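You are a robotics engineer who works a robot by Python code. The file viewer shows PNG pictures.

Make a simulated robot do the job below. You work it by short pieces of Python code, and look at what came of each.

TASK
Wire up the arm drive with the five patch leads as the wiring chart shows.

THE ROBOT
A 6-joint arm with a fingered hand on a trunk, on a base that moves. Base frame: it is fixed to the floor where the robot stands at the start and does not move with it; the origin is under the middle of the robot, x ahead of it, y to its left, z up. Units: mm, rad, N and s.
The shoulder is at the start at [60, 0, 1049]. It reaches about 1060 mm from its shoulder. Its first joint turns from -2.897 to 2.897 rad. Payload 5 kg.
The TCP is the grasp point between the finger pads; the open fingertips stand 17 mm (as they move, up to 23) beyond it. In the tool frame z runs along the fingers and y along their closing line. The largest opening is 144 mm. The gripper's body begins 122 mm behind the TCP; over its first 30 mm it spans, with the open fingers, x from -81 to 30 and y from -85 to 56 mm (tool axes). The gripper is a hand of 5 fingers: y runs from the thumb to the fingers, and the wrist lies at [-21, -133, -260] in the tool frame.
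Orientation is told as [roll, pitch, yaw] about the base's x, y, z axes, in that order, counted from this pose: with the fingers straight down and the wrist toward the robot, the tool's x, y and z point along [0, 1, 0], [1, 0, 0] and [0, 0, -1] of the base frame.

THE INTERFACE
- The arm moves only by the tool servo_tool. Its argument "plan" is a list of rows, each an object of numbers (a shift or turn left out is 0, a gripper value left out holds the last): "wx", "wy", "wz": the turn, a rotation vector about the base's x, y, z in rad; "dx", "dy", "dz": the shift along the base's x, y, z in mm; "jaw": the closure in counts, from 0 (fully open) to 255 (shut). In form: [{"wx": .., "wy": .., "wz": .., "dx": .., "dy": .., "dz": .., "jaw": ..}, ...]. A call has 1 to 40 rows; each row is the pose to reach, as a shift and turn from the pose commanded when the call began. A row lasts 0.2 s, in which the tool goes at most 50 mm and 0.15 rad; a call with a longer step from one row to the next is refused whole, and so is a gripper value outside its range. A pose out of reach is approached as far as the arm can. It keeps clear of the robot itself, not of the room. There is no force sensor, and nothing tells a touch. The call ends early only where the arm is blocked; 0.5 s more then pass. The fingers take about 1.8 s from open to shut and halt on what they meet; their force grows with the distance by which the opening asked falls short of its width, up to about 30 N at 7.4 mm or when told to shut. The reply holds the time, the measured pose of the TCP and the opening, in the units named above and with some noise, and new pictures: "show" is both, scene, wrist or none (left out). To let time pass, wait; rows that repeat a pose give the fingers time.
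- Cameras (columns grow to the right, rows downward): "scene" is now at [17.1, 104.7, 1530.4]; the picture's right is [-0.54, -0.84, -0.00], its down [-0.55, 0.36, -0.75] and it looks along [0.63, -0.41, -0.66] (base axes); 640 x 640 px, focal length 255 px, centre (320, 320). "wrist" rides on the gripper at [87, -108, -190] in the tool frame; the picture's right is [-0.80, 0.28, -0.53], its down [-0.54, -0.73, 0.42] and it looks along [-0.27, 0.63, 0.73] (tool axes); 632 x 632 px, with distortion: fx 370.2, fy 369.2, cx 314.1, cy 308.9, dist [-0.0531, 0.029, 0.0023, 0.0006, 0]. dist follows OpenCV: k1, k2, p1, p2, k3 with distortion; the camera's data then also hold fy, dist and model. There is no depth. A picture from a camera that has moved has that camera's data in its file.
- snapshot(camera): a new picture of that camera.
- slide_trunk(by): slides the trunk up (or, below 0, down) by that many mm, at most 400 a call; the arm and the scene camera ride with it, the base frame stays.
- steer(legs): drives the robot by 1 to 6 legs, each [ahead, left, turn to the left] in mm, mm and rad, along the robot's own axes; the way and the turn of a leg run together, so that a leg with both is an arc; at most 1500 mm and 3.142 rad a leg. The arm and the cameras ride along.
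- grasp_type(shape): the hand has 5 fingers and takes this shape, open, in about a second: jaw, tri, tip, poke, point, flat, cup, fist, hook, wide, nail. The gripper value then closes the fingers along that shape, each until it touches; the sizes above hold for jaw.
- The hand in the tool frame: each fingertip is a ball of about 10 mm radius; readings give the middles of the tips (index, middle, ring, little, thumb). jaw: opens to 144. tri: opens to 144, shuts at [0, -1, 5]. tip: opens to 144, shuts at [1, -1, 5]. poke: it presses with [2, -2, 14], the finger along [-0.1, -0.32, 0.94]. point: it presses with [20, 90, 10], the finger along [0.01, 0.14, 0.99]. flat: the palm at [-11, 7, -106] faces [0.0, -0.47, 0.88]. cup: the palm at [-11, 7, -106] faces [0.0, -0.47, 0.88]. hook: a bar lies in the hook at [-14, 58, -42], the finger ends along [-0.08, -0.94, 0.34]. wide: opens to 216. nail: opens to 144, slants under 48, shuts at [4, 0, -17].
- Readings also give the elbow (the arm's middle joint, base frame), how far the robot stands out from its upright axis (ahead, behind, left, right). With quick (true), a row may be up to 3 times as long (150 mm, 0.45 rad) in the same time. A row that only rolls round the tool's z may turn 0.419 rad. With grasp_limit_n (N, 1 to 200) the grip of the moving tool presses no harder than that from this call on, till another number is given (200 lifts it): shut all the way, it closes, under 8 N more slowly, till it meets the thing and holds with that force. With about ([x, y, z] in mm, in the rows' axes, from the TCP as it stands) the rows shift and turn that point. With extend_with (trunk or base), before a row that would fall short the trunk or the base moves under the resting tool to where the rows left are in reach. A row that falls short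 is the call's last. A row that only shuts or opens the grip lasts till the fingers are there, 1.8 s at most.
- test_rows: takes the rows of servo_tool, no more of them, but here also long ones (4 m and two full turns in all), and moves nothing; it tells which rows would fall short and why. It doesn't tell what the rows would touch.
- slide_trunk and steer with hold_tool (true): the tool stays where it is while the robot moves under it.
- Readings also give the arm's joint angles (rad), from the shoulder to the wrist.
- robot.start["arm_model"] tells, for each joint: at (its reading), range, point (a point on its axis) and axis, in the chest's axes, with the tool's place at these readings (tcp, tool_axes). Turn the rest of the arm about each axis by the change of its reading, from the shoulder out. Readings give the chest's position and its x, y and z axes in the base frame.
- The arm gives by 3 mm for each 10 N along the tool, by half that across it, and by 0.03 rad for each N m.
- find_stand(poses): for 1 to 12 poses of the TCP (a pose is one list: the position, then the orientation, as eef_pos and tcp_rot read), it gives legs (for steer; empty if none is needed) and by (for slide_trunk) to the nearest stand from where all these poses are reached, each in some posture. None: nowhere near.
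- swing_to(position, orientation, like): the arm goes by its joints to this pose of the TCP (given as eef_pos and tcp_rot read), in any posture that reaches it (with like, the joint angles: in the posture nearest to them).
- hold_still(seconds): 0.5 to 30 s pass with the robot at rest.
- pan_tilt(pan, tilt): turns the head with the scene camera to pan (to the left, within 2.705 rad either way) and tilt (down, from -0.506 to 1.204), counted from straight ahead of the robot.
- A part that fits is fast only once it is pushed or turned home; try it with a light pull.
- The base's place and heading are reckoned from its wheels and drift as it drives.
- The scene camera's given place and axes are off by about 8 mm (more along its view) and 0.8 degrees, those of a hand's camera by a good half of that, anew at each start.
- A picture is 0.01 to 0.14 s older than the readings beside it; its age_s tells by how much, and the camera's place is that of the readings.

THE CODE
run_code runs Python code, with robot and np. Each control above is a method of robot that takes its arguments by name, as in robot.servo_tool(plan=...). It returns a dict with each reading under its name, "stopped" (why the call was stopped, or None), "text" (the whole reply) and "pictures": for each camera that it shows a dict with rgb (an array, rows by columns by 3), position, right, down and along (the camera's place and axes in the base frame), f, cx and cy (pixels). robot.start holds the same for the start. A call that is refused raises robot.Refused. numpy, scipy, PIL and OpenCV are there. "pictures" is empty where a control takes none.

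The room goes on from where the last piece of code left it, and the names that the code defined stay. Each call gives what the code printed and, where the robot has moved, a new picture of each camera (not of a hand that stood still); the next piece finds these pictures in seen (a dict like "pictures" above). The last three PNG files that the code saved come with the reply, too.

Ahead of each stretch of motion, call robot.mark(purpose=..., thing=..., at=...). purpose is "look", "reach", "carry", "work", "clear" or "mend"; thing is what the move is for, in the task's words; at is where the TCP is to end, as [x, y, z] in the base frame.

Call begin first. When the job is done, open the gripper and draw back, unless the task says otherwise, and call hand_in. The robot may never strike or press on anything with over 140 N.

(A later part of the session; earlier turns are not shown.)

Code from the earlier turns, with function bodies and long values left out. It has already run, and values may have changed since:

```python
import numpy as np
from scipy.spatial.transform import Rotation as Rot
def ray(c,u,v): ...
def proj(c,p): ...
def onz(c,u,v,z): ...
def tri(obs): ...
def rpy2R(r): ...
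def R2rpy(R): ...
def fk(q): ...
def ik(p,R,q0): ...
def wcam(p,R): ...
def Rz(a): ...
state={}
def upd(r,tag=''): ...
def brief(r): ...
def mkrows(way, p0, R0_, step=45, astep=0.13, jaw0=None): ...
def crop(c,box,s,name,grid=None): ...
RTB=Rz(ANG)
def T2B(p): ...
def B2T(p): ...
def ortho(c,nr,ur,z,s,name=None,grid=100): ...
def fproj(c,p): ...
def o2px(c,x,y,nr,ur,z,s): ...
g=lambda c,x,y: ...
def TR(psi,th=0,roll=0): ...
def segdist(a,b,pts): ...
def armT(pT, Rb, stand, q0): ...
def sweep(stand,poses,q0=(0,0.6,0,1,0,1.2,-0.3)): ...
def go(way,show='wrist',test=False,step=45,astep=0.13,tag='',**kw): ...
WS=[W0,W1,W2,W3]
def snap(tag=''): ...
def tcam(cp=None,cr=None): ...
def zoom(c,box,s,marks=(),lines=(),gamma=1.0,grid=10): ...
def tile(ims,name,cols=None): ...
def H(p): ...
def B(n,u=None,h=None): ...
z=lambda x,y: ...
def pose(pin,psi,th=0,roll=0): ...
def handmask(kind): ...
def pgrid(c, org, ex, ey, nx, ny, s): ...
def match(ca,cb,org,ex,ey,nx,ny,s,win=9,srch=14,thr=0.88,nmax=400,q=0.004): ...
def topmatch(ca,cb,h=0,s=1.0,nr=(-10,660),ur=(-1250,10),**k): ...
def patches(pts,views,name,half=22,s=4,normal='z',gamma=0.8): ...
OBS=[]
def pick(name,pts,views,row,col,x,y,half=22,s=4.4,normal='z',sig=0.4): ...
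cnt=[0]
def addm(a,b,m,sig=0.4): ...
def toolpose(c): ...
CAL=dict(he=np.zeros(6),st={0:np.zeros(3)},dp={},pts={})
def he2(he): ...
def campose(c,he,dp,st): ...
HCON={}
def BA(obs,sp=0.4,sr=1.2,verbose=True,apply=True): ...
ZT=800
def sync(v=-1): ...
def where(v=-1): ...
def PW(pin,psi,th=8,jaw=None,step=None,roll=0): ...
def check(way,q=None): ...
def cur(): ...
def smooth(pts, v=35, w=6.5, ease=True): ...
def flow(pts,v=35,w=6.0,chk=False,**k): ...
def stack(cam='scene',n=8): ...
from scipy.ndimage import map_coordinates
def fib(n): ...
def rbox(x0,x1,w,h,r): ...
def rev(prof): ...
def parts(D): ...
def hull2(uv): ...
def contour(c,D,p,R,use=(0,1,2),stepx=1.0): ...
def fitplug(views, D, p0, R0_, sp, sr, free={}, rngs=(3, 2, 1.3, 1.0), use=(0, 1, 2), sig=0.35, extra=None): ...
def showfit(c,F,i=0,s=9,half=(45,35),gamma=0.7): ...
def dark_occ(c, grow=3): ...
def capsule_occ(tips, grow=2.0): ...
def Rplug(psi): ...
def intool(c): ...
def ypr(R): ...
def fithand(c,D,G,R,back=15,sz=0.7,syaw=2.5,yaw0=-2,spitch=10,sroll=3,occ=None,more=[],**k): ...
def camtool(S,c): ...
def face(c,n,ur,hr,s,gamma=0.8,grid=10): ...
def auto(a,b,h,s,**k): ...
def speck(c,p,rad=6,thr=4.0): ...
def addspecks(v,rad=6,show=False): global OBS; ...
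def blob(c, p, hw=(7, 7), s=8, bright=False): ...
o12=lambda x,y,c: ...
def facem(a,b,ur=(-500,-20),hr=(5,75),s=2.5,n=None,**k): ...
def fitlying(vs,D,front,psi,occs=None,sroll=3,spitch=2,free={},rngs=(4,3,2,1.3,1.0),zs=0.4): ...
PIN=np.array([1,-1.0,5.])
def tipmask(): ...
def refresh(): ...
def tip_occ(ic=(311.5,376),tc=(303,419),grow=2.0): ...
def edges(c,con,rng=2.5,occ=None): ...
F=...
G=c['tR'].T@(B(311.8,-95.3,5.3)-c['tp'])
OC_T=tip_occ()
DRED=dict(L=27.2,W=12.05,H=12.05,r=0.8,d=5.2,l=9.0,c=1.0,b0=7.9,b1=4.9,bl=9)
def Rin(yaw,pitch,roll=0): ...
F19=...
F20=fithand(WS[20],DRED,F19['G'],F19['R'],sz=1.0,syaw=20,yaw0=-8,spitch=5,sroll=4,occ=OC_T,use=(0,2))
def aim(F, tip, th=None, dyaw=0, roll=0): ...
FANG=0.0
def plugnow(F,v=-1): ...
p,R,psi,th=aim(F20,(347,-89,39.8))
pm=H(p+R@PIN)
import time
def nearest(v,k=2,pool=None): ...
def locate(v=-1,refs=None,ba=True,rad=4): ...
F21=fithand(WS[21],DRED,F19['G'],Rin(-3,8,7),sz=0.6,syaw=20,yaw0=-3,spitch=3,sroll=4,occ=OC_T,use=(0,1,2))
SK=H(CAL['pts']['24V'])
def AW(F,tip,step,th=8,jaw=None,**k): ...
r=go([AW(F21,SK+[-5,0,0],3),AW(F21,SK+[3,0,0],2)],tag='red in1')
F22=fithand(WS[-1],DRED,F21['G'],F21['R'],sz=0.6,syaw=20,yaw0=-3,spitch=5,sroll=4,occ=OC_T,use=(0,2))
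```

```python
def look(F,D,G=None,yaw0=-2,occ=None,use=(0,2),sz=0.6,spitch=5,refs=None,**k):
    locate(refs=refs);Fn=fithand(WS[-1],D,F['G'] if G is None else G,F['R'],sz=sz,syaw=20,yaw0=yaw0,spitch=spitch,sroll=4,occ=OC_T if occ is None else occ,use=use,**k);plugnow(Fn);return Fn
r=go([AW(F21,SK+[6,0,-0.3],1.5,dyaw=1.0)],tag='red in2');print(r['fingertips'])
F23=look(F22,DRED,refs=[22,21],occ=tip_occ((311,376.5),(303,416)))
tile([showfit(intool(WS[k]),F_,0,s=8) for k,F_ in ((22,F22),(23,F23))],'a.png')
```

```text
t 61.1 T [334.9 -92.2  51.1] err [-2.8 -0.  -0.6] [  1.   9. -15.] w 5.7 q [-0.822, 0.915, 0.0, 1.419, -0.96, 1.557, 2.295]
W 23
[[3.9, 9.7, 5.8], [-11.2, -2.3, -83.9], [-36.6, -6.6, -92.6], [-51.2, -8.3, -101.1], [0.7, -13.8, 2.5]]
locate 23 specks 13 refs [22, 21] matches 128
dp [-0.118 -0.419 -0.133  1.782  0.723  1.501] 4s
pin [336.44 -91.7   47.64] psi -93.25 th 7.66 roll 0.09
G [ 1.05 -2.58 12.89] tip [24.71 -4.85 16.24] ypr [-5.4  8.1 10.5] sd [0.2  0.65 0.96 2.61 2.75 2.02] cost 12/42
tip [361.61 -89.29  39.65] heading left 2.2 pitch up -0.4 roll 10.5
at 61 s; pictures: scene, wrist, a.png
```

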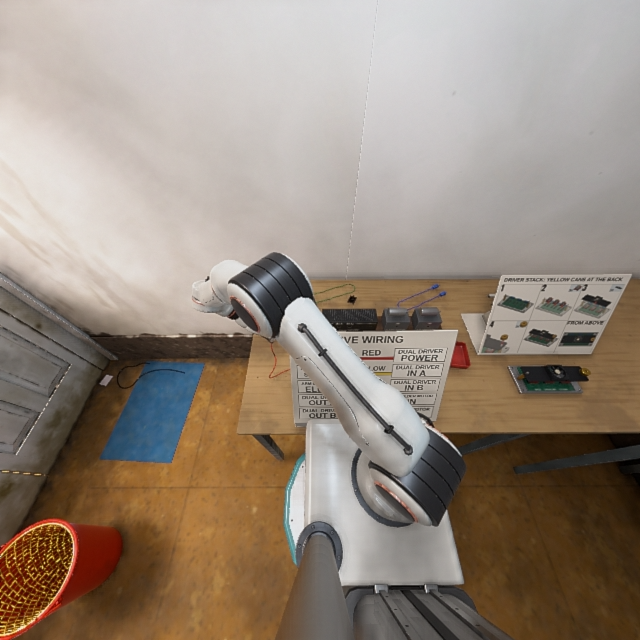

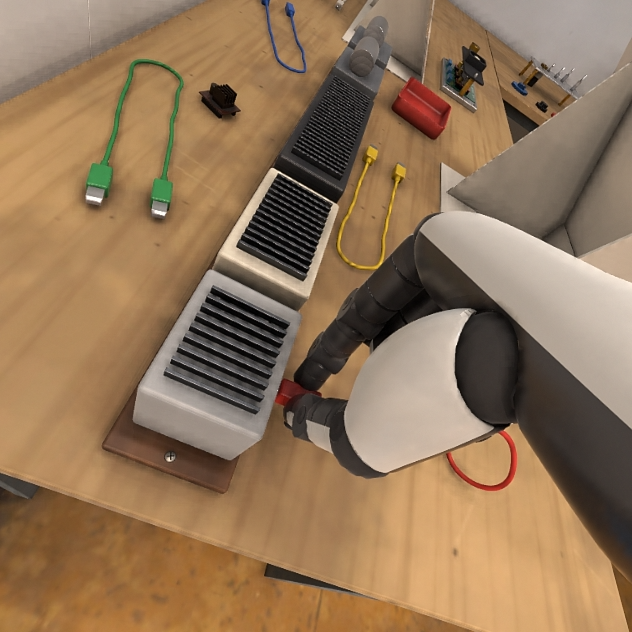

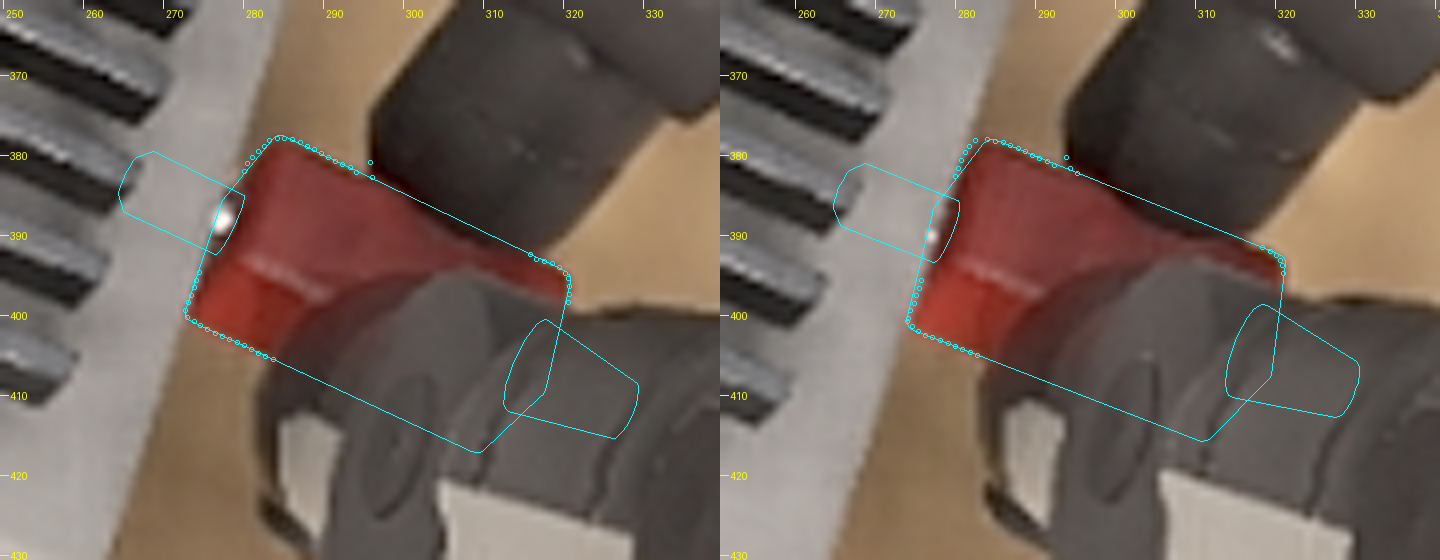

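```python
for tipc,v in ((SK+[3,0,0],22),(SK+[6,0,-0.3],23)):
    p,R,_,_=aim(F21,tipc,th=8,dyaw=0 if v==22 else 1);print('cmd pin',H(p+R@PIN).round(2));where(v)
r=go([AW(F21,SK+[-3,0,0],4.5)],tag='red back');print(r['fingertips'])
OC_T2=tip_occ((310,377),(303,415))
F24=look(F23,DRED,refs=[22,21],occ=OC_T2,sz=3,spitch=10)
tile([showfit(intool(WS[k]),F_,0,s=8) for k,F_ in ((21,F21),(24,F24))],'a.png')
```

```text
cmd pin [336.33 -90.23  47.21]
pin [335.48 -90.05  48.12] psi -93.83 th 7.56 roll 0.19
cmd pin [339.35 -90.68  46.91]
pin [336.44 -91.7   47.64] psi -93.25 th 7.66 roll 0.09
t 62.1 T [328.7 -89.9  52.3] err [0.3 1.2 0.3] [-3.  5. -6.] w 5.5 q [-0.833, 0.913, 0.0, 1.426, -0.956, 1.562, 2.313]
W 24
[[3.9, 8.7, 6.4], [-11.2, -2.3, -83.9], [-36.6, -6.6, -92.6], [-51.2, -8.3, -101.1], [2.8, -15.1, 4.6]]
locate 24 specks 17 refs [22, 21] matches 128
dp [ 0.635  0.531 -0.385 -0.495 -0.057  0.284] 4s
pin [331.18 -89.79  47.25] psi -93.85 th 7.78 roll 0.21
G [ 2.09 -3.49 11.57] tip [25.17 -2.4  18.05] ypr [ 2.6 15.7 11.2] sd [0.46 1.28 1.76 3.55 3.86 3.07] cost 8/41
tip [356.93 -90.16  37.59] heading left -6.5 pitch up -7.9 roll 10.5
at 62 s; pictures: scene, wrist, a.png
```

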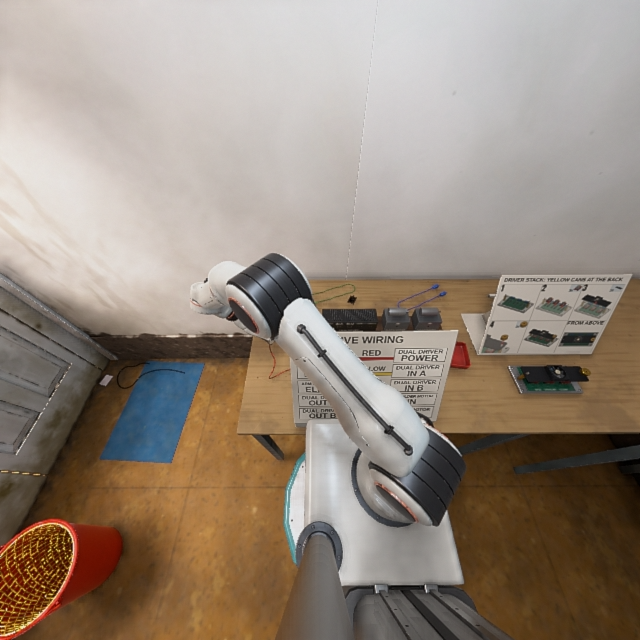

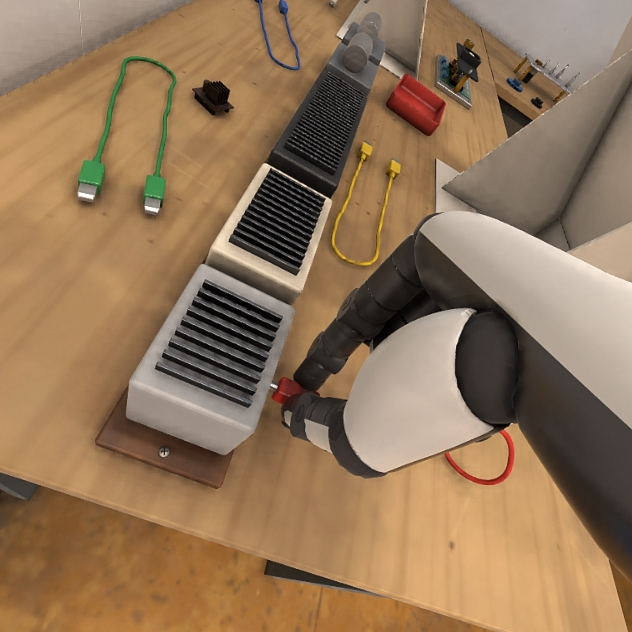

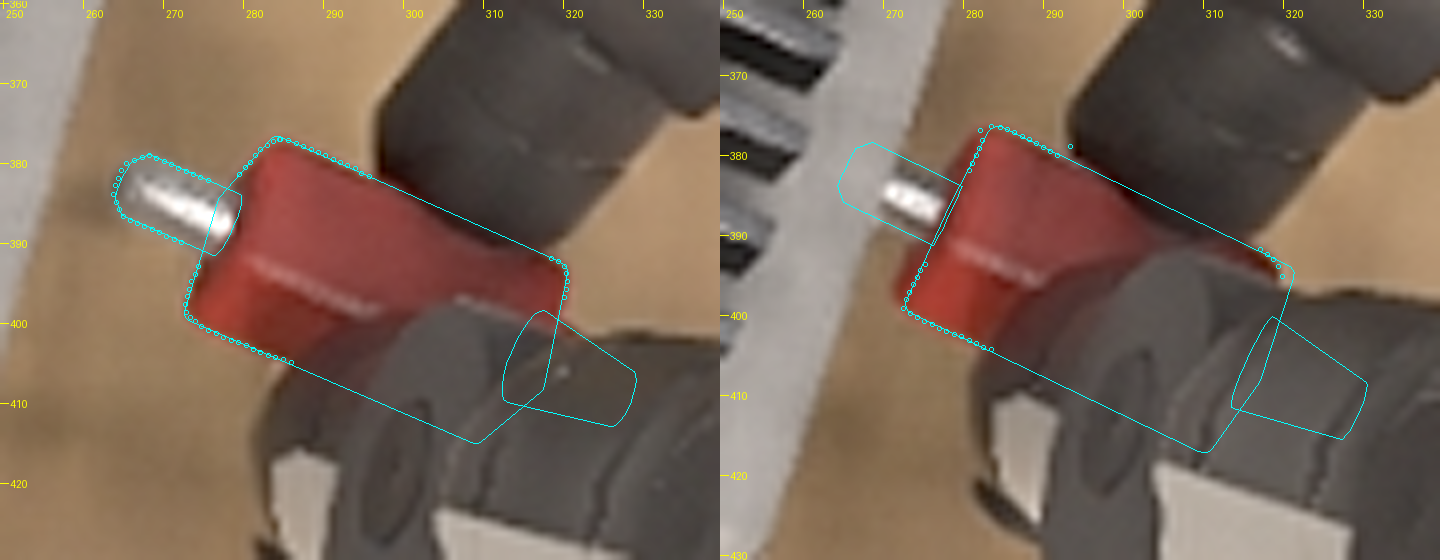

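```python
def score(a,col):
    a=a.astype(np.float32);s=a.sum(-1)+25;R_,G_,B_=a[...,0],a[...,1],a[...,2]
    if col=='red': return ((R_-G_)/s-0.19)/0.1
    if col=='green': return ((G_-R_)/s-0.05)/0.1
    if col=='blue': return ((B_-R_)/s-0.06)/0.1
    if col=='yellow': return ((G_-B_)/s-0.195)/0.06
    if col=='white': return np.minimum((0.095-(R_-B_)/s)/0.04,(s-25-300)/80)
COL=['red']
_edges_grad=edges
def edges(c,con,rng=2.5,occ=None):
    out=_edges_grad(c,[x for x in con if x[0]==1],rng,occ);img=c['rgb'].astype(np.float32);ts=np.arange(-rng-2.2,rng+2.21,0.2)
    for k,ia,ib,t,q,n in con:
        if k==1 or not(5<=q[0]<img.shape[1]-5 and 5<=q[1]<img.shape[0]-5): continue
        if occ is not None and occ[int(round(q[1])),int(round(q[0]))]: continue
        tv=np.array([-n[1],n[0]]);pr=0
        for o in(-0.5,0,0.5):
            xy=q+o*tv+ts[:,None]*n;pr=pr+np.stack([map_coordinates(img[...,j],[xy[:,1],xy[:,0]],order=1) for j in range(3)],1)/3
        sc=score(pr,COL[0]);cr=[i for i in range(10,len(ts)-10) if sc[i]>0>=sc[i+1]]
        if not cr: continue
        i=min(cr,key=lambda i:abs(ts[i]));a,b=i-7,i+8
        if sc[a]<0.15 or sc[b]>-0.15: continue
        # linear colour difference: brightness changes of the wood drop out
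        o_=pr[b]/np.linalg.norm(pr[b]);dv=pr[a]-(pr[a]@o_)*o_;ct=np.linalg.norm(dv)
        if ct<8: continue
        fr=np.clip(pr[a:b+1]@dv/ct**2,0,1);e=ts[a]+np.trapezoid(fr,ts[a:b+1])
        out.append((k,ia,ib,t,q+e*n,n,min(1,ct/20)))
    return out
Fq=fitplug([(WS[16],None),(WS[17],None),(WS[18],tip_occ((316,364),(297,430)))],DRED,F['p'],F['R'],[3,3,3],[10,5,10],use=(0,2),free=dict(L=1,W=0.5,H=0.5,r=0.5,b0=1,b1=1,bl=1))
print({k:round(float(v),2) for k,v in Fq['D'].items()},H(Fq['p']),Fq['cost'],Fq['n']);DRED=dict(Fq['D'])
FF={}
for v,oc in ((19,tip_occ((311.5,373),(301,423))),(20,OC_T),(21,OC_T),(22,tip_occ((311,376.5),(303,416))),(23,OC_T2),(24,tip_occ((309,376),(302,414)))):
    FF[v]=fithand(WS[v],DRED,G,Rin(-4,8,8),sz=5,syaw=20,yaw0=-3,spitch=10,sroll=4,occ=oc,use=(0,2))
tile([showfit(intool(WS[k]),FF[k],0,s=8,half=(33,25)) for k in FF],'a.png',3)
```

```text
{'L': 27.92, 'W': 12.7, 'H': 12.59, 'r': 0.35, 'd': 5.2, 'l': 9.0, 'c': 1.0, 'b0': 8.92, 'b1': 5.9, 'bl': 9.74} [321.837 -81.145   7.029] 82.99032357577978 331
G [ 0.89 -2.2  14.93] tip [24.35 -6.73 17.24] ypr [-10.9   5.6   9.3] sd [0.33 1.   1.58 1.87 2.23 1.49] cost 13/60
G [ 0.88 -2.25 14.18] tip [24.44 -6.02 16.74] ypr [-9.   6.2  5.1] sd [0.36 1.04 1.59 1.75 2.28 1.59] cost 9/49
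G [-0.86  1.15 20.17] tip [22.8   0.11 24.03] ypr [-2.5  9.3  1.4] sd [0.35 0.89 1.32 1.66 2.54 1.71] cost 12/50
G [-1.21  0.61 19.87] tip [22.24 -0.31 24.91] ypr [-2.2 12.1  2.9] sd [0.54 1.38 2.08 2.33 2.62 2.23] cost 9/40
G [ 0.18  1.06 12.51] tip [23.95  0.65 15.81] ypr [-1.   7.9  7.3] sd [1.14 2.51 3.9  3.98 9.45 4.24] cost 0/8
G [ 0.89 -0.11 18.43] tip [24.62 -0.88 21.93] ypr [-1.8  8.4  2.7] sd [0.68 1.73 2.65 2.77 2.96 2.09] cost 11/41
at 62 s; pictures: a.png
```

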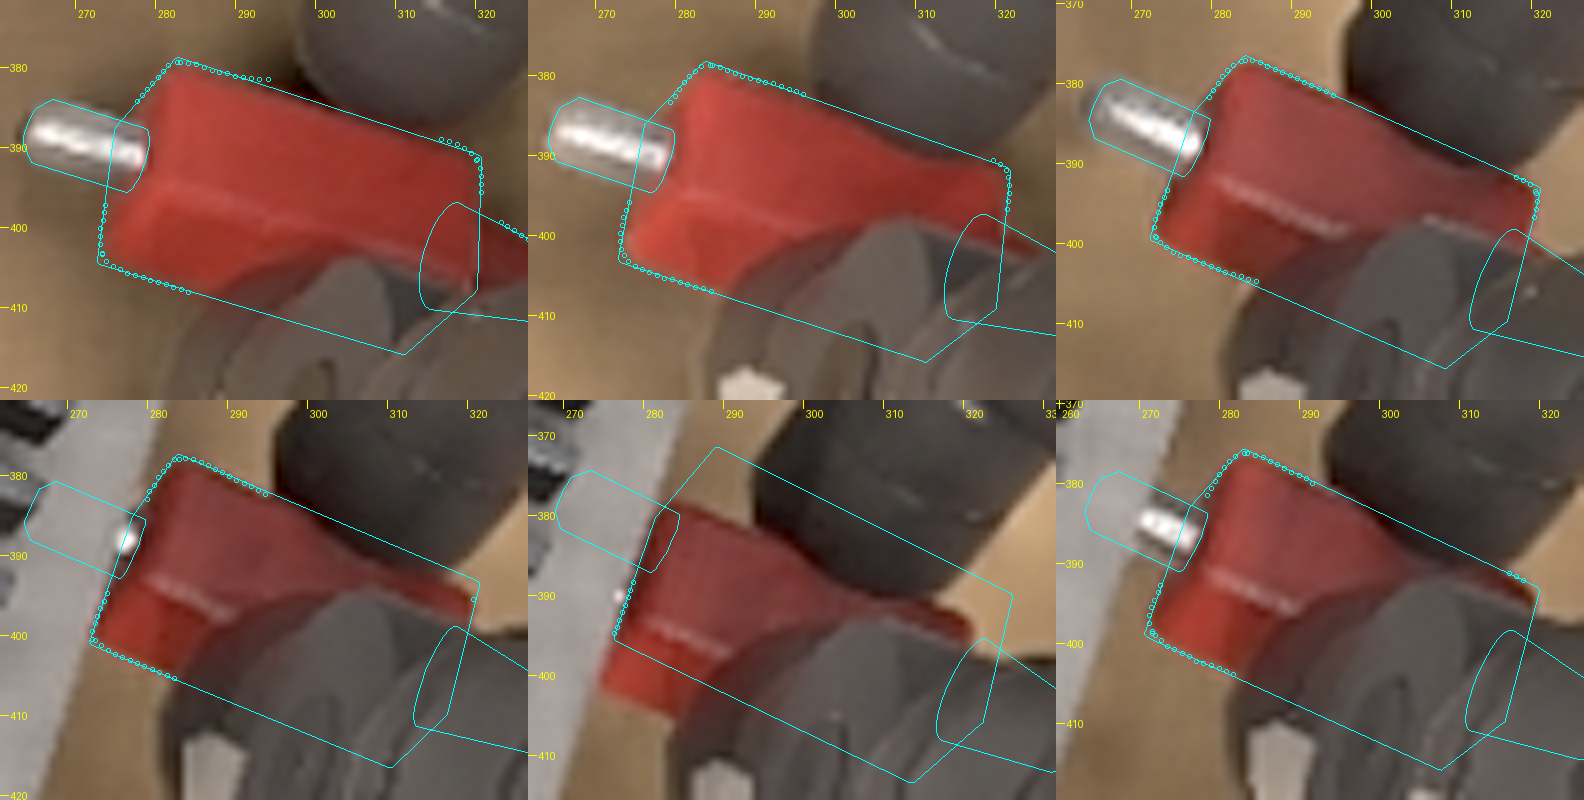

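```python
GAM=[2.2]
def edges(c,con,rng=2.5,occ=None):
    out=_edges_grad(c,[x for x in con if x[0]==1],rng,occ);img=c['rgb'].astype(np.float32);lin=255*(img/255)**GAM[0];ts=np.arange(-rng-2.2,rng+2.21,0.2)
    for k,ia,ib,t,q,n in con:
        if k==1 or not(5<=q[0]<img.shape[1]-5 and 5<=q[1]<img.shape[0]-5): continue
        if occ is not None and occ[int(round(q[1])),int(round(q[0]))]: continue
        tv=np.array([-n[1],n[0]]);pr=0
        for o in(-0.5,0,0.5):
            xy=q+o*tv+ts[:,None]*n;pr=pr+np.stack([map_coordinates(lin[...,j],[xy[:,1],xy[:,0]],order=1) for j in range(3)],1)/3
        pg=255*(pr/255)**(1/GAM[0]);sc=score(pg,COL[0]);cr=[i for i in range(10,len(ts)-10) if sc[i]>0>=sc[i+1]]
        if not cr: continue
        i=min(cr,key=lambda i:abs(ts[i]));a,b=i-8,i+8
        if sc[a]<0.15 or sc[b]>-0.15: continue
        dv=pr[a]-pr[b];ct=np.linalg.norm(dv);fr=np.clip((pr[a:b+1]-pr[b])@dv/ct**2,0,1);e=ts[a]+np.trapezoid(fr,ts[a:b+1])
        out.append((k,ia,ib,t,q+e*n,n,min(1,np.linalg.norm(pg[a]-pg[b])/45)))
    return out
D0=dict(L=27.2,W=12.05,H=12.05,r=0.8,d=5.2,l=9.0,c=1.0,b0=7.9,b1=4.9,bl=9)
OCS={19:tip_occ((311.5,373),(301,423)),20:OC_T,21:OC_T,22:tip_occ((311,376.5),(303,416)),23:OC_T2,24:tip_occ((309,376),(302,414))}
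for g_ in (1.0,2.2):
    GAM[0]=g_
    Fq=fitplug([(WS[16],None),(WS[17],None),(WS[18],tip_occ((316,364),(297,430)))],D0,F['p'],F['R'],[3,3,3],[10,5,10],use=(0,2),free=dict(L=1,W=0.5,H=0.5,r=0.5,b0=1,b1=1,bl=1))
    print({k:round(float(v),2) for k,v in Fq['D'].items()},H(Fq['p']),Fq['cost'],Fq['n'])
    for v in OCS: FF[v]=fithand(WS[v],Fq['D'],np.array([1,-2.6,13]),Rin(-4,8,6),sz=5,syaw=20,yaw0=-3,spitch=10,sroll=4,occ=OCS[v],use=(0,2))
```

```text
{'L': 27.97, 'W': 12.59, 'H': 12.61, 'r': 0.86, 'd': 5.2, 'l': 9.0, 'c': 1.0, 'b0': 8.68, 'b1': 5.42, 'bl': 9.47} [321.974 -81.47    6.036] 43.15021364520856 326
G [ 1.55 -2.93 13.38] tip [24.97 -7.71 15.5 ] ypr [-11.5   5.2   9.9] sd [0.37 1.   1.69 2.09 2.15 1.45] cost 9/57
G [ 1.23 -2.74 13.26] tip [24.81 -6.4  15.88] ypr [-8.8  6.3  7.5] sd [0.37 1.   1.65 2.03 2.27 1.64] cost 6/47
G [ 0.32 -0.02 17.67] tip [24.16 -1.92 19.76] ypr [-4.5  5.   3.6] sd [0.35 0.98 1.59 1.76 2.36 1.56] cost 6/49
G [-0.42 -0.54 18.38] tip [23.34 -1.21 21.69] ypr [-1.6  7.9  5.8] sd [0.44 1.17 1.93 2.42 3.32 2.24] cost 7/44
G [ 0.04 -1.86 14.49] tip [23.32 -2.9  20.21] ypr [-2.5 13.8  3.5] sd [0.69 1.69 2.81 2.93 4.57 2.85] cost 11/36
G [ 2.19 -1.67 15.29] tip [26.   -2.7  18.08] ypr [-2.5  6.7  3.3] sd [0.65 1.58 2.6  2.85 3.18 2.13] cost 6/40
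{'L': 27.99, 'W': 12.61, 'H': 12.48, 'r': 0.93, 'd': 5.2, 'l': 9.0, 'c': 1.0, 'b0': 8.36, 'b1': 5.15, 'bl': 9.71} [321.954 -81.468   6.153] 42.825395715378185 322
G [ 1.34 -2.66 13.84] tip [24.75 -7.49 16.04] ypr [-11.6   5.4   9.5] sd [0.38 1.03 1.73 2.12 2.2  1.46] cost 9/56
G [ 1.26 -2.87 13.1 ] tip [24.84 -6.48 15.73] ypr [-8.6  6.4  7.9] sd [0.35 0.99 1.65 2.13 2.39 1.68] cost 6/49
G [ 1.08 -0.9  15.93] tip [24.93 -3.08 17.48] ypr [-5.2  3.7  4.5] sd [0.36 1.04 1.7  1.88 2.32 1.54] cost 5/48
G [ 0.6  -1.84 15.83] tip [24.37 -2.62 19.04] ypr [-1.9  7.7  6.4] sd [0.52 1.28 2.12 2.84 3.35 2.29] cost 6/44
G [-0.34 -0.64 16.86] tip [23.39 -3.96 18.19] ypr [-7.9  3.2  9. ] sd [0.45 1.4  2.33 2.83 3.41 2.16] cost 15/38
G [ 2.88 -2.5  13.75] tip [26.77 -4.24 15.27] ypr [-4.2  3.6  4.8] sd [0.62 1.48 2.43 2.94 3.22 2.36] cost 8/39
at 62 s; pictures: none, as the robot has not moved
```

```python
DRED=dict(Fq['D']);DRED.update(W=12.55,H=12.55,l=8.7)
OCS[24]=tip_occ((309,376),(302,414))
F24=fithand(WS[24],DRED,np.array([1,-1,16.6]),Rin(-3,7.5,4),sz=0.7,syaw=20,yaw0=-3,spitch=2.5,sroll=4,occ=OCS[24],use=(0,2));plugnow(F24)
sync()
r=go([AW(F24,SK+[-2,0,0],3),AW(F24,SK+[3,0,0],1.7)],tag='red in3');print(r['fingertips'])
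p,R,_,_=aim(F24,SK+[3,0,0],th=8);print('cmd pin',H(p+R@PIN).round(2))
F25=look(F24,DRED,refs=[22,24],occ=OCS[24],spitch=2.5)
tile([showfit(intool(WS[k]),F_,0,s=8) for k,F_ in ((24,F24),(25,F25))],'a.png')
```

```text
G [ 1.88 -1.03 16.48] tip [25.42 -2.26 18.94] ypr [-3.   6.   5.2] sd [0.2  0.5  0.85 2.2  2.03 1.49] cost 9/39
tip [357.29 -90.32  36.74] heading left -0.9 pitch up 1.8 roll 4.9
t 63.6 T [332.1 -88.7  55.2] err [-2.2  1.4  0.2] [3. 4. 9.] w 5.4 q [-0.831, 0.902, 0.0, 1.435, -0.962, 1.546, 2.302]
W 25
[[2.1, 8.7, 4.9], [-12.1, -2.8, -84.2], [-34.9, -5.6, -93.1], [-52.5, -7.1, -100.0], [0.4, -16.2, 4.0]]
cmd pin [336.33 -88.8   50.21]
locate 25 specks 17 refs [22, 24] matches 165
dp [-0.248 -0.793  0.556  0.68   0.082  1.485] 4s
pin [333.67 -88.86  50.56] psi -92.60 th 7.81 roll -0.06
G [-0.48 -2.08 16.45] tip [22.89 -5.22 18.83] ypr [-7.6  5.8  7.8] sd [0.2  0.47 0.77 2.28 2.04 1.41] cost 7/39
tip [357.4  -85.7   39.83] heading left 5.0 pitch up 2.0 roll 7.6
at 64 s; pictures: scene, wrist, a.png
```

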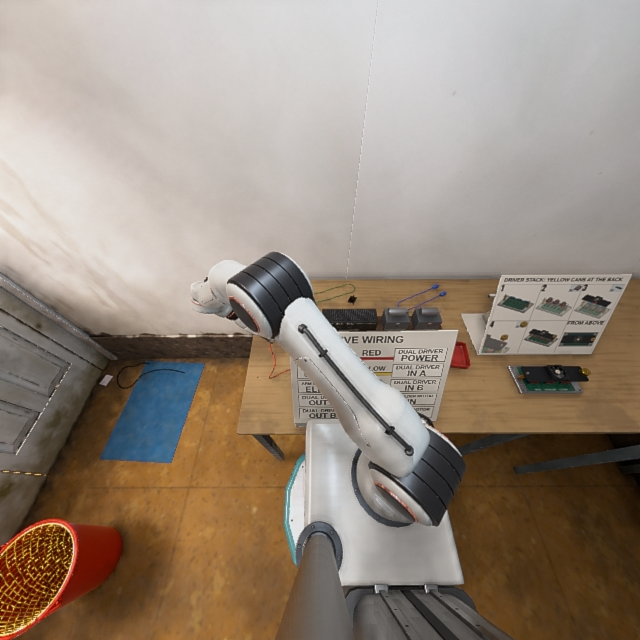

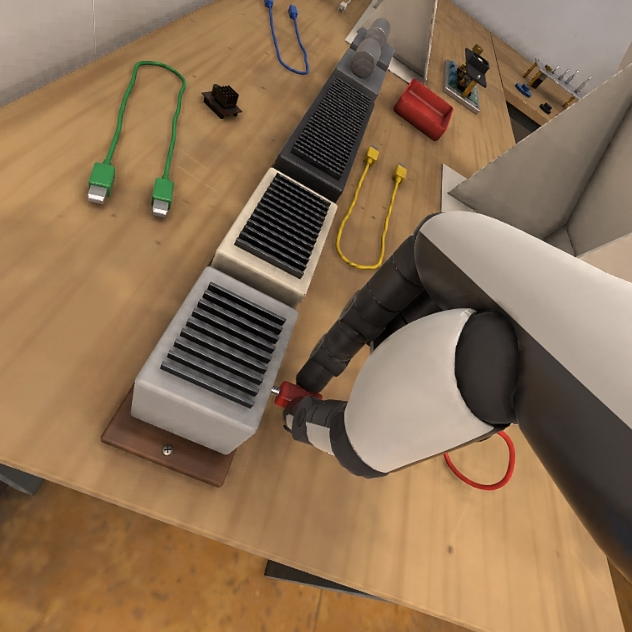

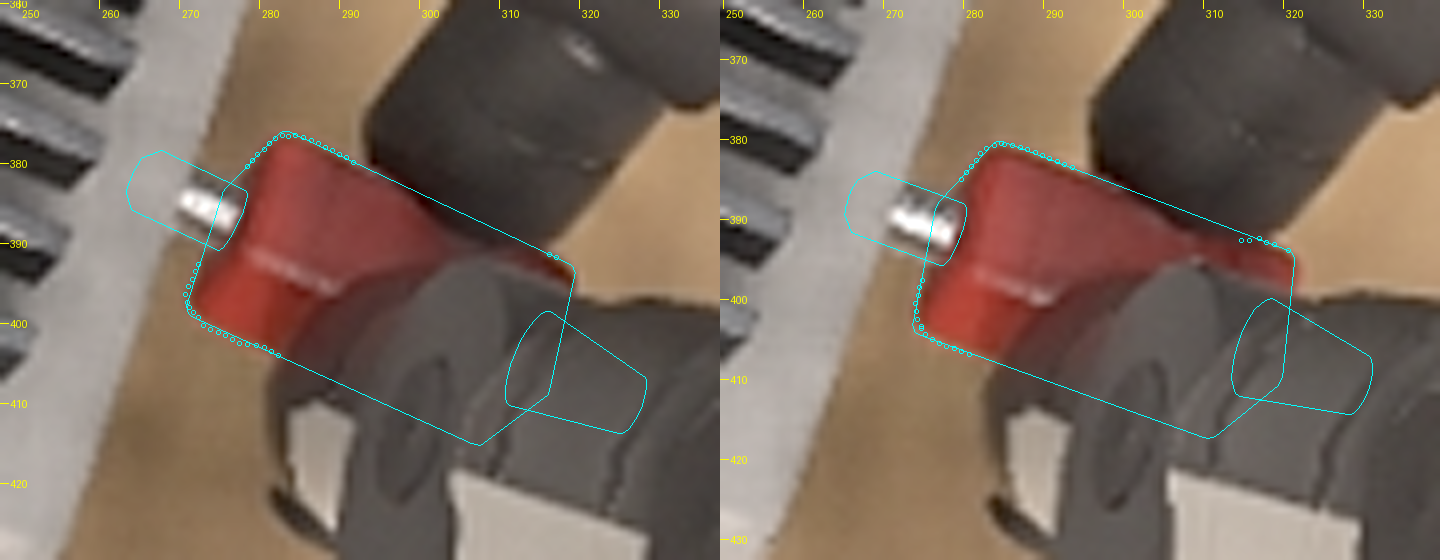

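```python
r=go([AW(F24,SK+[-5,0,0],4),AW(F24,SK+[-5,-1.2,-2.4],4)],tag='red back2');print(r['fingertips'])
F26=look(F24,DRED,G=np.array([1,-2,13.8]),refs=[21,24],occ=OCS[24],spitch=2.5)
tile([showfit(intool(WS[k]),F_,0,s=8) for k,F_ in ((25,F25),(26,F26))],'a.png')
```

```text
t 65.3 T [325.8 -90.6  52.3] err [-0.7  0.4 -0.3] [3. 1. 6.] w 5.1 q [-0.836, 0.894, 0.0, 1.459, -0.955, 1.531, 2.321]
W 26
[[2.0, 9.5, 5.2], [-12.1, -2.8, -84.2], [-36.3, -6.7, -94.7], [-53.4, -6.4, -101.3], [1.2, -16.0, 3.3]]
locate 26 specks 16 refs [21, 24] matches 150
dp [-0.474 -0.258  0.45  -0.021  0.065 -0.508] 7s
pin [328.13 -90.31  47.88] psi -92.58 th 7.91 roll -0.11
G [ 1.64 -3.28 13.85] tip [25.17 -4.45 16.45] ypr [-2.8  6.3  4.6] sd [0.2  0.51 0.77 1.98 2.03 2.12] cost 6/36
tip [353.77 -88.    39.87] heading left 0.3 pitch up 1.6 roll 4.7
at 65 s; pictures: scene, wrist, a.png
```

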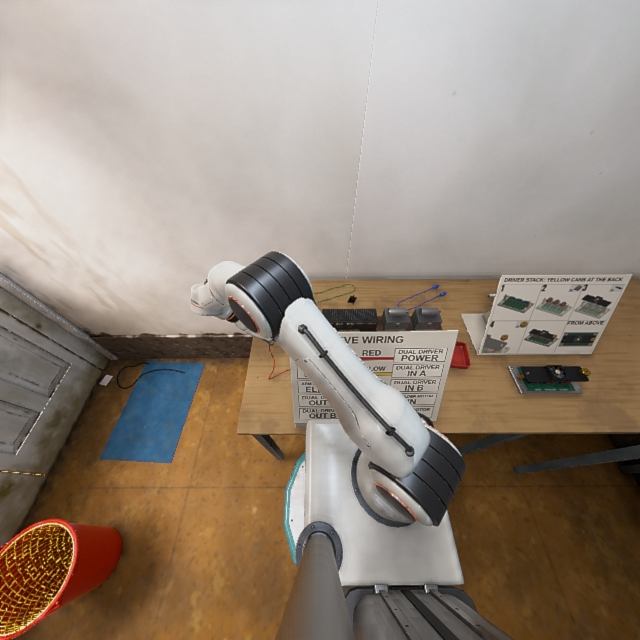

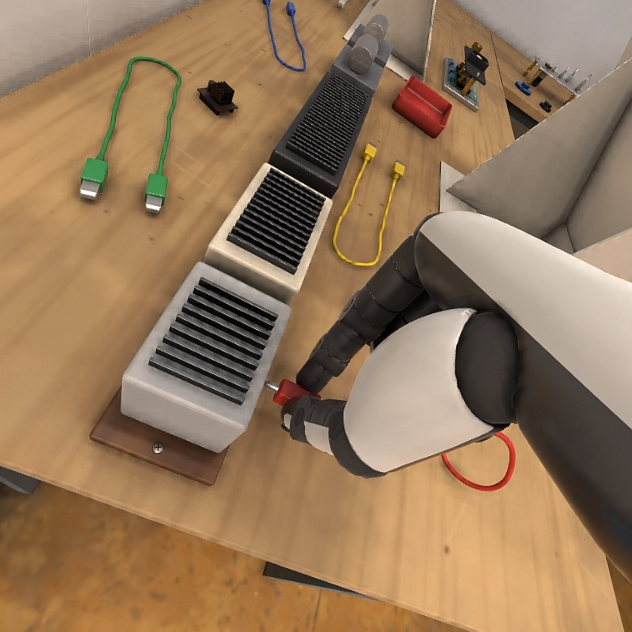

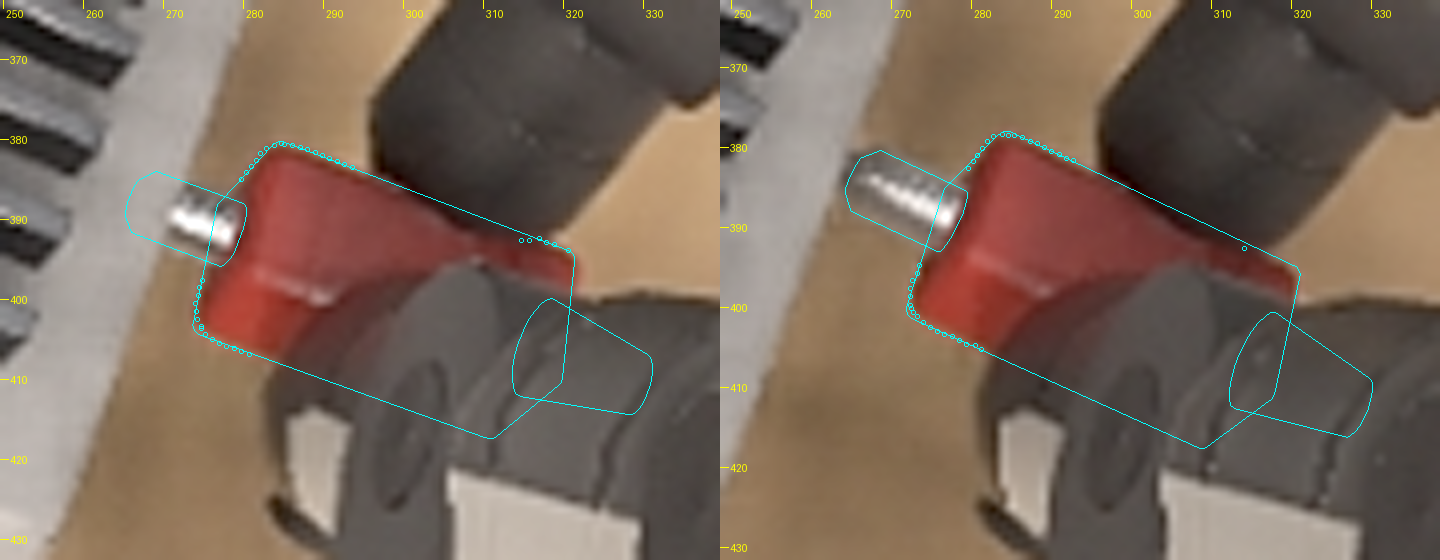

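```python
sync()
r=go([AW(F26,SK+[-4,-0.2,0],3),AW(F26,SK+[4,-0.2,0],2)],tag='red in4');print(r['fingertips'])
p,R,_,_=aim(F26,SK+[4,-0.2,0],th=8);print('cmd pin',H(p+R@PIN).round(2))
F27=look(F26,DRED,refs=[22,26],occ=OCS[22],spitch=2.5)
tile([showfit(intool(WS[k]),F_,0,s=8) for k,F_ in ((26,F26),(27,F27))],'a.png')
```

```text
t 66.8 T [333.8 -91.5  53.9] err [-2.1  1.2  1.3] [ 2.  2. -4.] w 5.5 q [-0.824, 0.909, 0.0, 1.428, -0.96, 1.552, 2.302]
W 27
[[1.8, 8.1, 4.7], [-11.7, -3.6, -83.1], [-36.3, -6.7, -94.7], [-53.4, -6.4, -101.3], [1.3, -16.1, 4.2]]
cmd pin [337.82 -91.28  47.78]
locate 27 specks 17 refs [22, 26] matches 123
dp [-0.823 -0.959  0.584  0.362  1.035  0.135] 15s
pin [335.85 -91.39  48.43] psi -93.16 th 7.80 roll 0.02
G [ 0.84 -3.03 13.97] tip [24.32 -5.2  16.4 ] ypr [-5.3  5.9  4.3] sd [0.2  0.46 0.77 1.85 1.87 1.25] cost 8/44
tip [360.7  -88.56  40.3 ] heading left 2.1 pitch up 1.9 roll 4.1
at 67 s; pictures: scene, wrist, a.png
```

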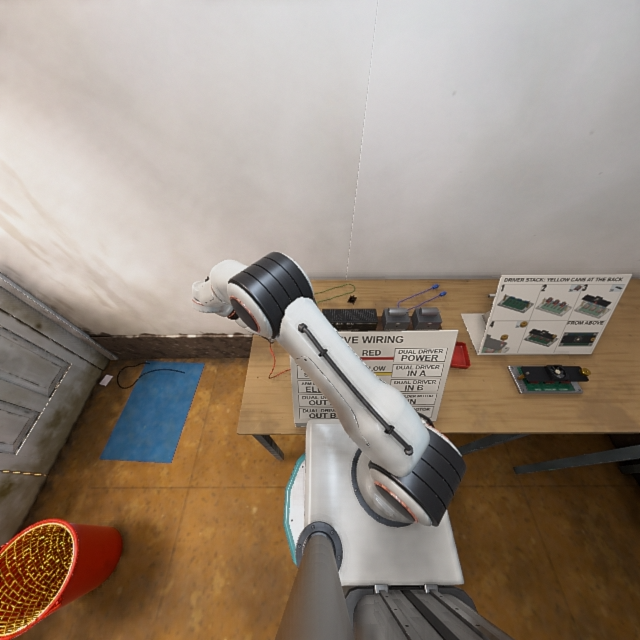

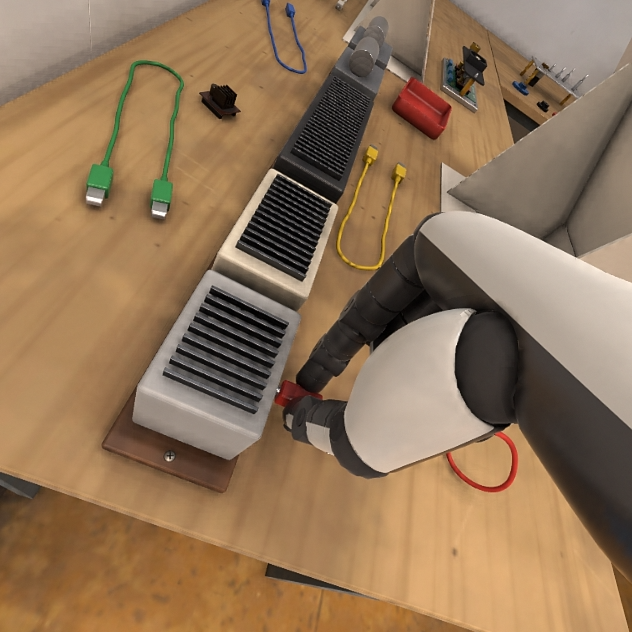

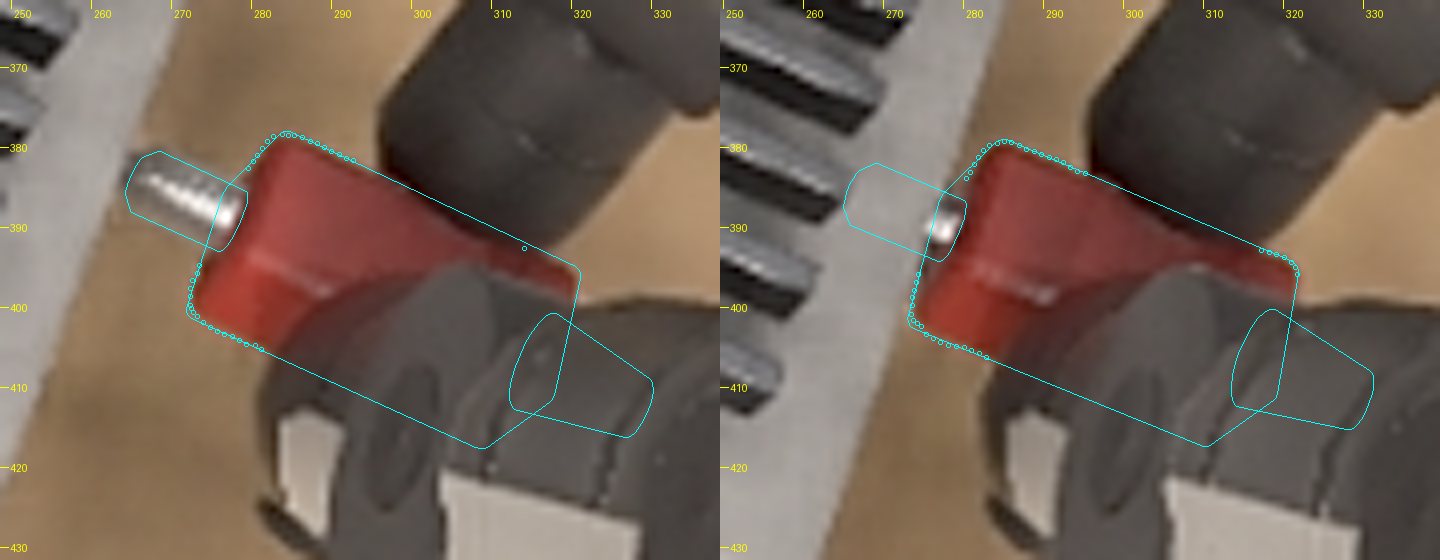

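```python
W_=[AW(F26,SK+d,5) for d in ([5.5,0.6,1.5],[6,0.6,1.5],[6.5,0.6,-1.5],[7,0.6,-1.5],[7.5,0.6,0],[7.5,0.6,0])]
r=go(W_,tag='red in5');print(r['fingertips'])
p,R,_,_=aim(F26,SK+[7.5,0.6,0],th=8);print('cmd pin',H(p+R@PIN).round(2))
F28=look(F27,DRED,refs=[27,23],occ=OCS[22],spitch=2.5)
tile([showfit(intool(WS[k]),F_,0,s=8) for k,F_ in ((27,F27),(28,F28))],'a.png')
```

```text
t 68.2 T [334.1 -93.3  52.2] err [-5.7 -0.9 -0.4] [-0.  4. -8.] w 5.0 q [-0.822, 0.915, 0.0, 1.419, -0.962, 1.555, 2.297]
W 28
[[3.0, 9.6, 5.4], [-12.5, -3.3, -84.0], [-36.3, -6.7, -94.7], [-53.4, -6.4, -101.3], [1.4, -14.9, 3.3]]
cmd pin [341.32 -90.48  47.78]
locate 28 specks 8 refs [27, 23] matches 133
dp [-1.287  0.11   0.821 -0.691 -1.011  0.575] 15s
pin [337.86 -91.75  47.2 ] psi -93.26 th 7.87 roll 0.09
G [-0.48 -1.97 13.99] tip [22.92 -4.42 16.85] ypr [-6.   7.   4.9] sd [0.23 0.47 0.82 2.09 2.23 1.45] cost 10/36
tip [361.35 -89.67  38.45] heading left 2.7 pitch up 0.9 roll 4.8
at 68 s; pictures: scene, wrist, a.png
```

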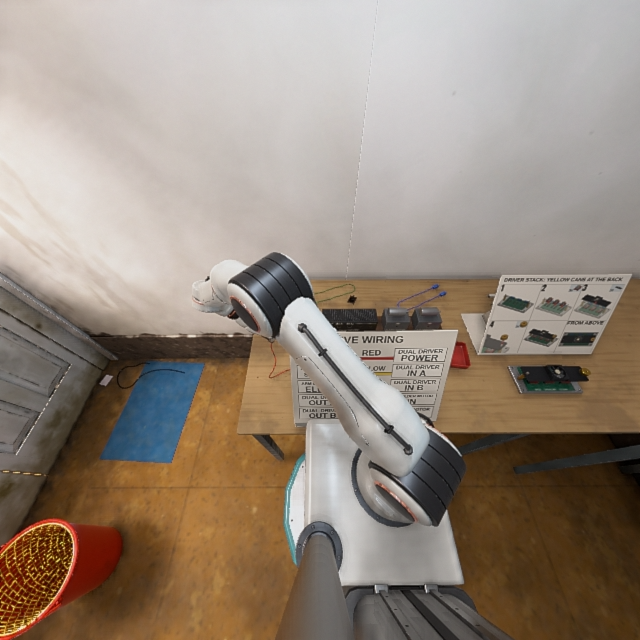

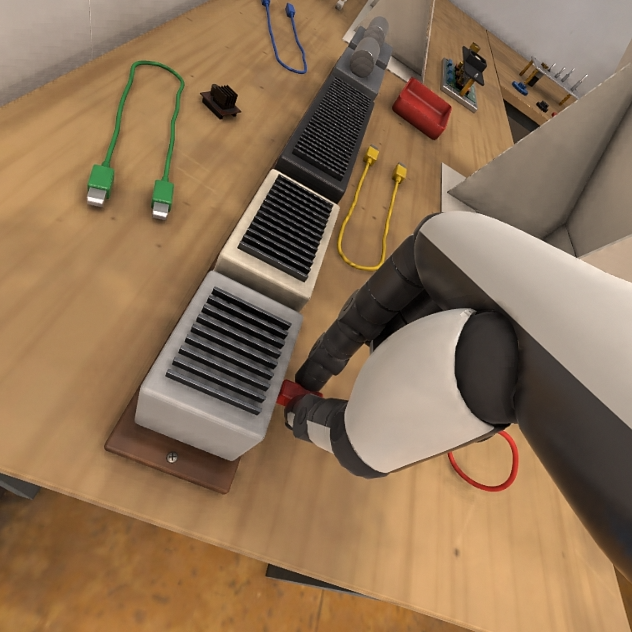

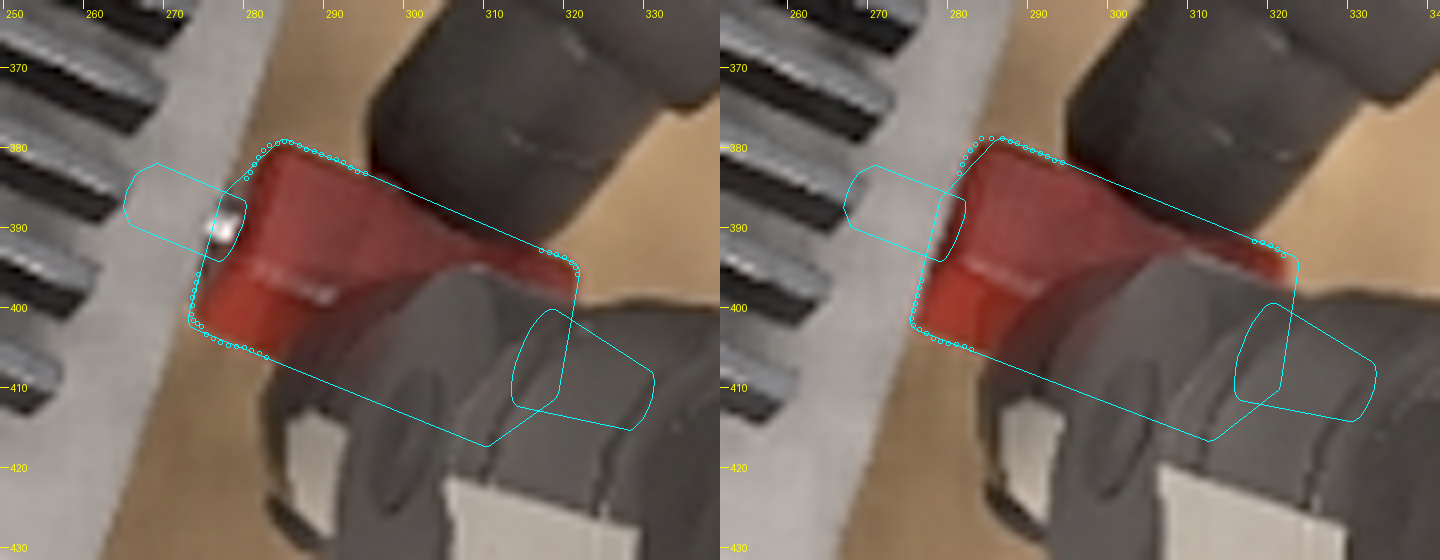

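```python
W_=[AW(F26,SK+d,5) for d in ([7.5,2,-1.5],[8,2,-3],[8.5,2,-3],[9,2,-2])]
r=go(W_,tag='red in6');print(r['fingertips'])
p,R,_,_=aim(F26,SK+[9,2,-2],th=8);print('cmd pin',H(p+R@PIN).round(2))
locate(refs=[27,28])
tile([showfit(intool(WS[k]),F27,None,s=8) for k in (28,29)],'a.png')
```

```text
t 69.4 T [336.6 -91.2  51.9] err [-4.7 -0.4  1.3] [ -0.   4. -10.] w 5.0 q [-0.822, 0.92, 0.0, 1.41, -0.963, 1.56, 2.295]
W 29
[[1.6, 9.9, 6.8], [-12.5, -3.3, -84.0], [-36.3, -6.7, -94.7], [-53.4, -6.4, -101.3], [1.2, -14.0, 3.4]]
cmd pin [342.82 -89.08  45.78]
locate 29 specks 16 refs [27, 28] matches 166
dp [ 0.822 -0.668 -0.516  0.158 -1.715 -0.18 ] 19s
pin [338.67 -90.31  46.91] psi -93.34 th 7.87 roll 0.04
at 69 s; pictures: scene, wrist, a.png
```

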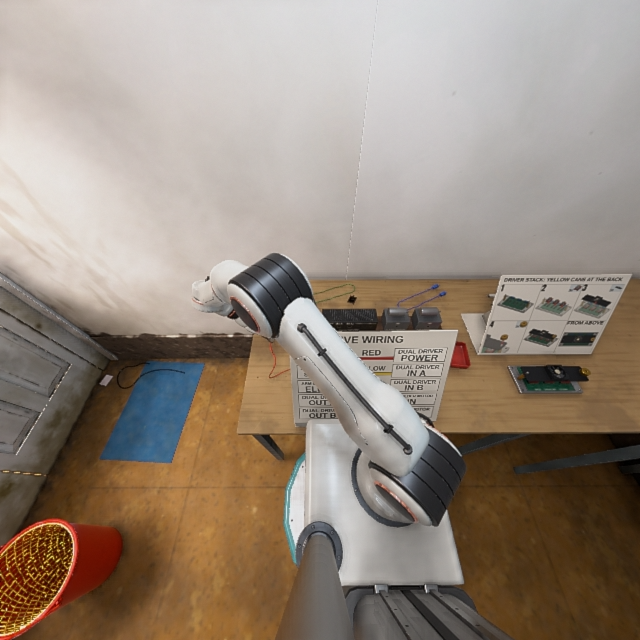

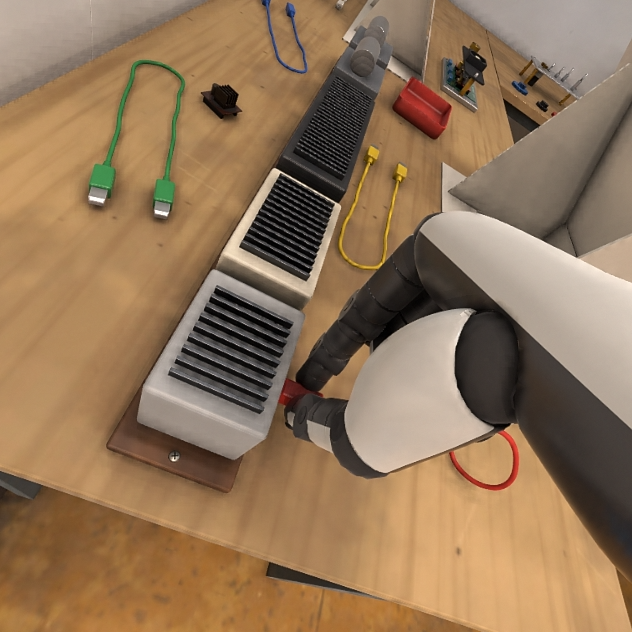

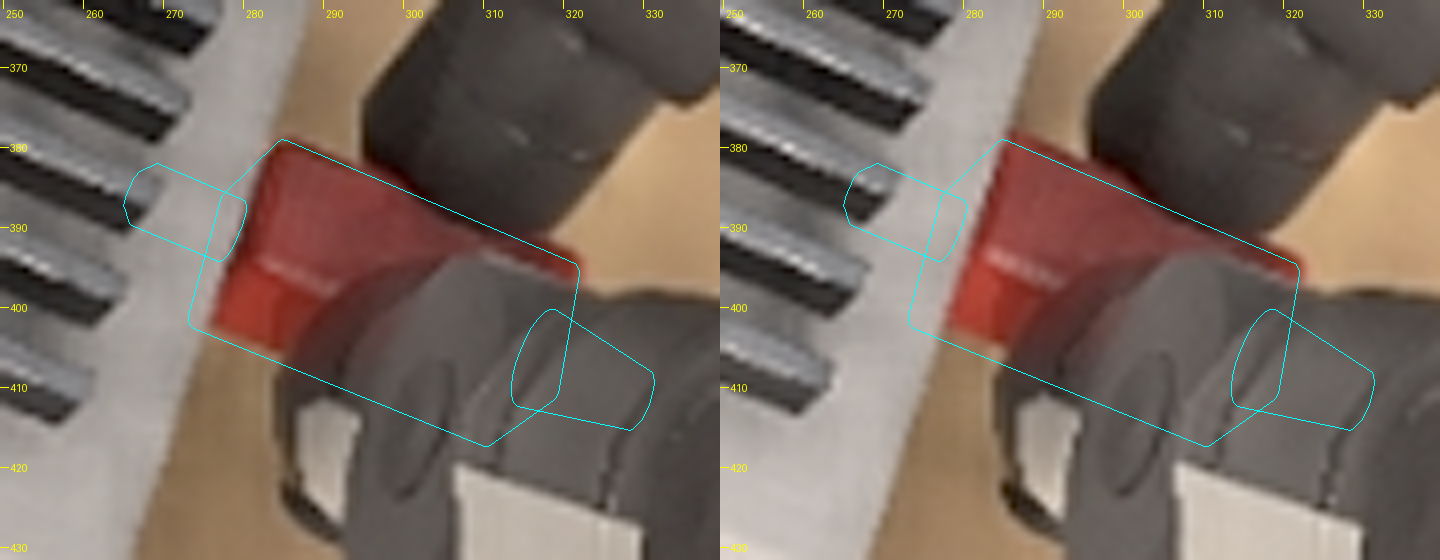

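```python
sync();state['pc']=pose((342.8,-89.1,45.8),-92.8,8)[0];state['Rc']=TR(-92.8,8);state['jaw']=None
robot.mark(purpose='mend',thing='red plug binds half in: grip again on its axis',at=[float(v) for v in pose((337,-90.6,39.8),-92.5,8)[0]])
r=go([PW((339,-90.3,47),-92.8,8),PW((339,-90.3,47),-92.8,8,jaw=223),PW((337,-90.6,39.8),-92.5,8,jaw=223,step=4)],tag='red regrip');print(r['fingertips'])
locate(refs=[27,29])
zoom(WS[-1],(240,340,360,450),9,gamma=0.7).save('a.png')
```

```text
t 71.3 T [332.1 -90.3  43.6] err [-2.9  1.7 -1. ] [-0.  4. -1.] w 19.0 q [-0.829, 0.922, 0.0, 1.429, -0.96, 1.532, 2.313]
W 30
[[1.1, 19.5, 6.0], [-12.4, -5.8, -67.9], [-35.4, -10.4, -79.6], [-52.3, -11.1, -88.0], [-0.4, -20.8, 4.2]]
locate 30 specks 17 refs [27, 29] matches 94
dp [-0.502  0.5    0.232  0.346  0.749 -0.602] 15s
pin [335.27 -90.05  39.62] psi -92.53 th 7.82 roll 0.04
at 71 s; pictures: scene, wrist, a.png
```

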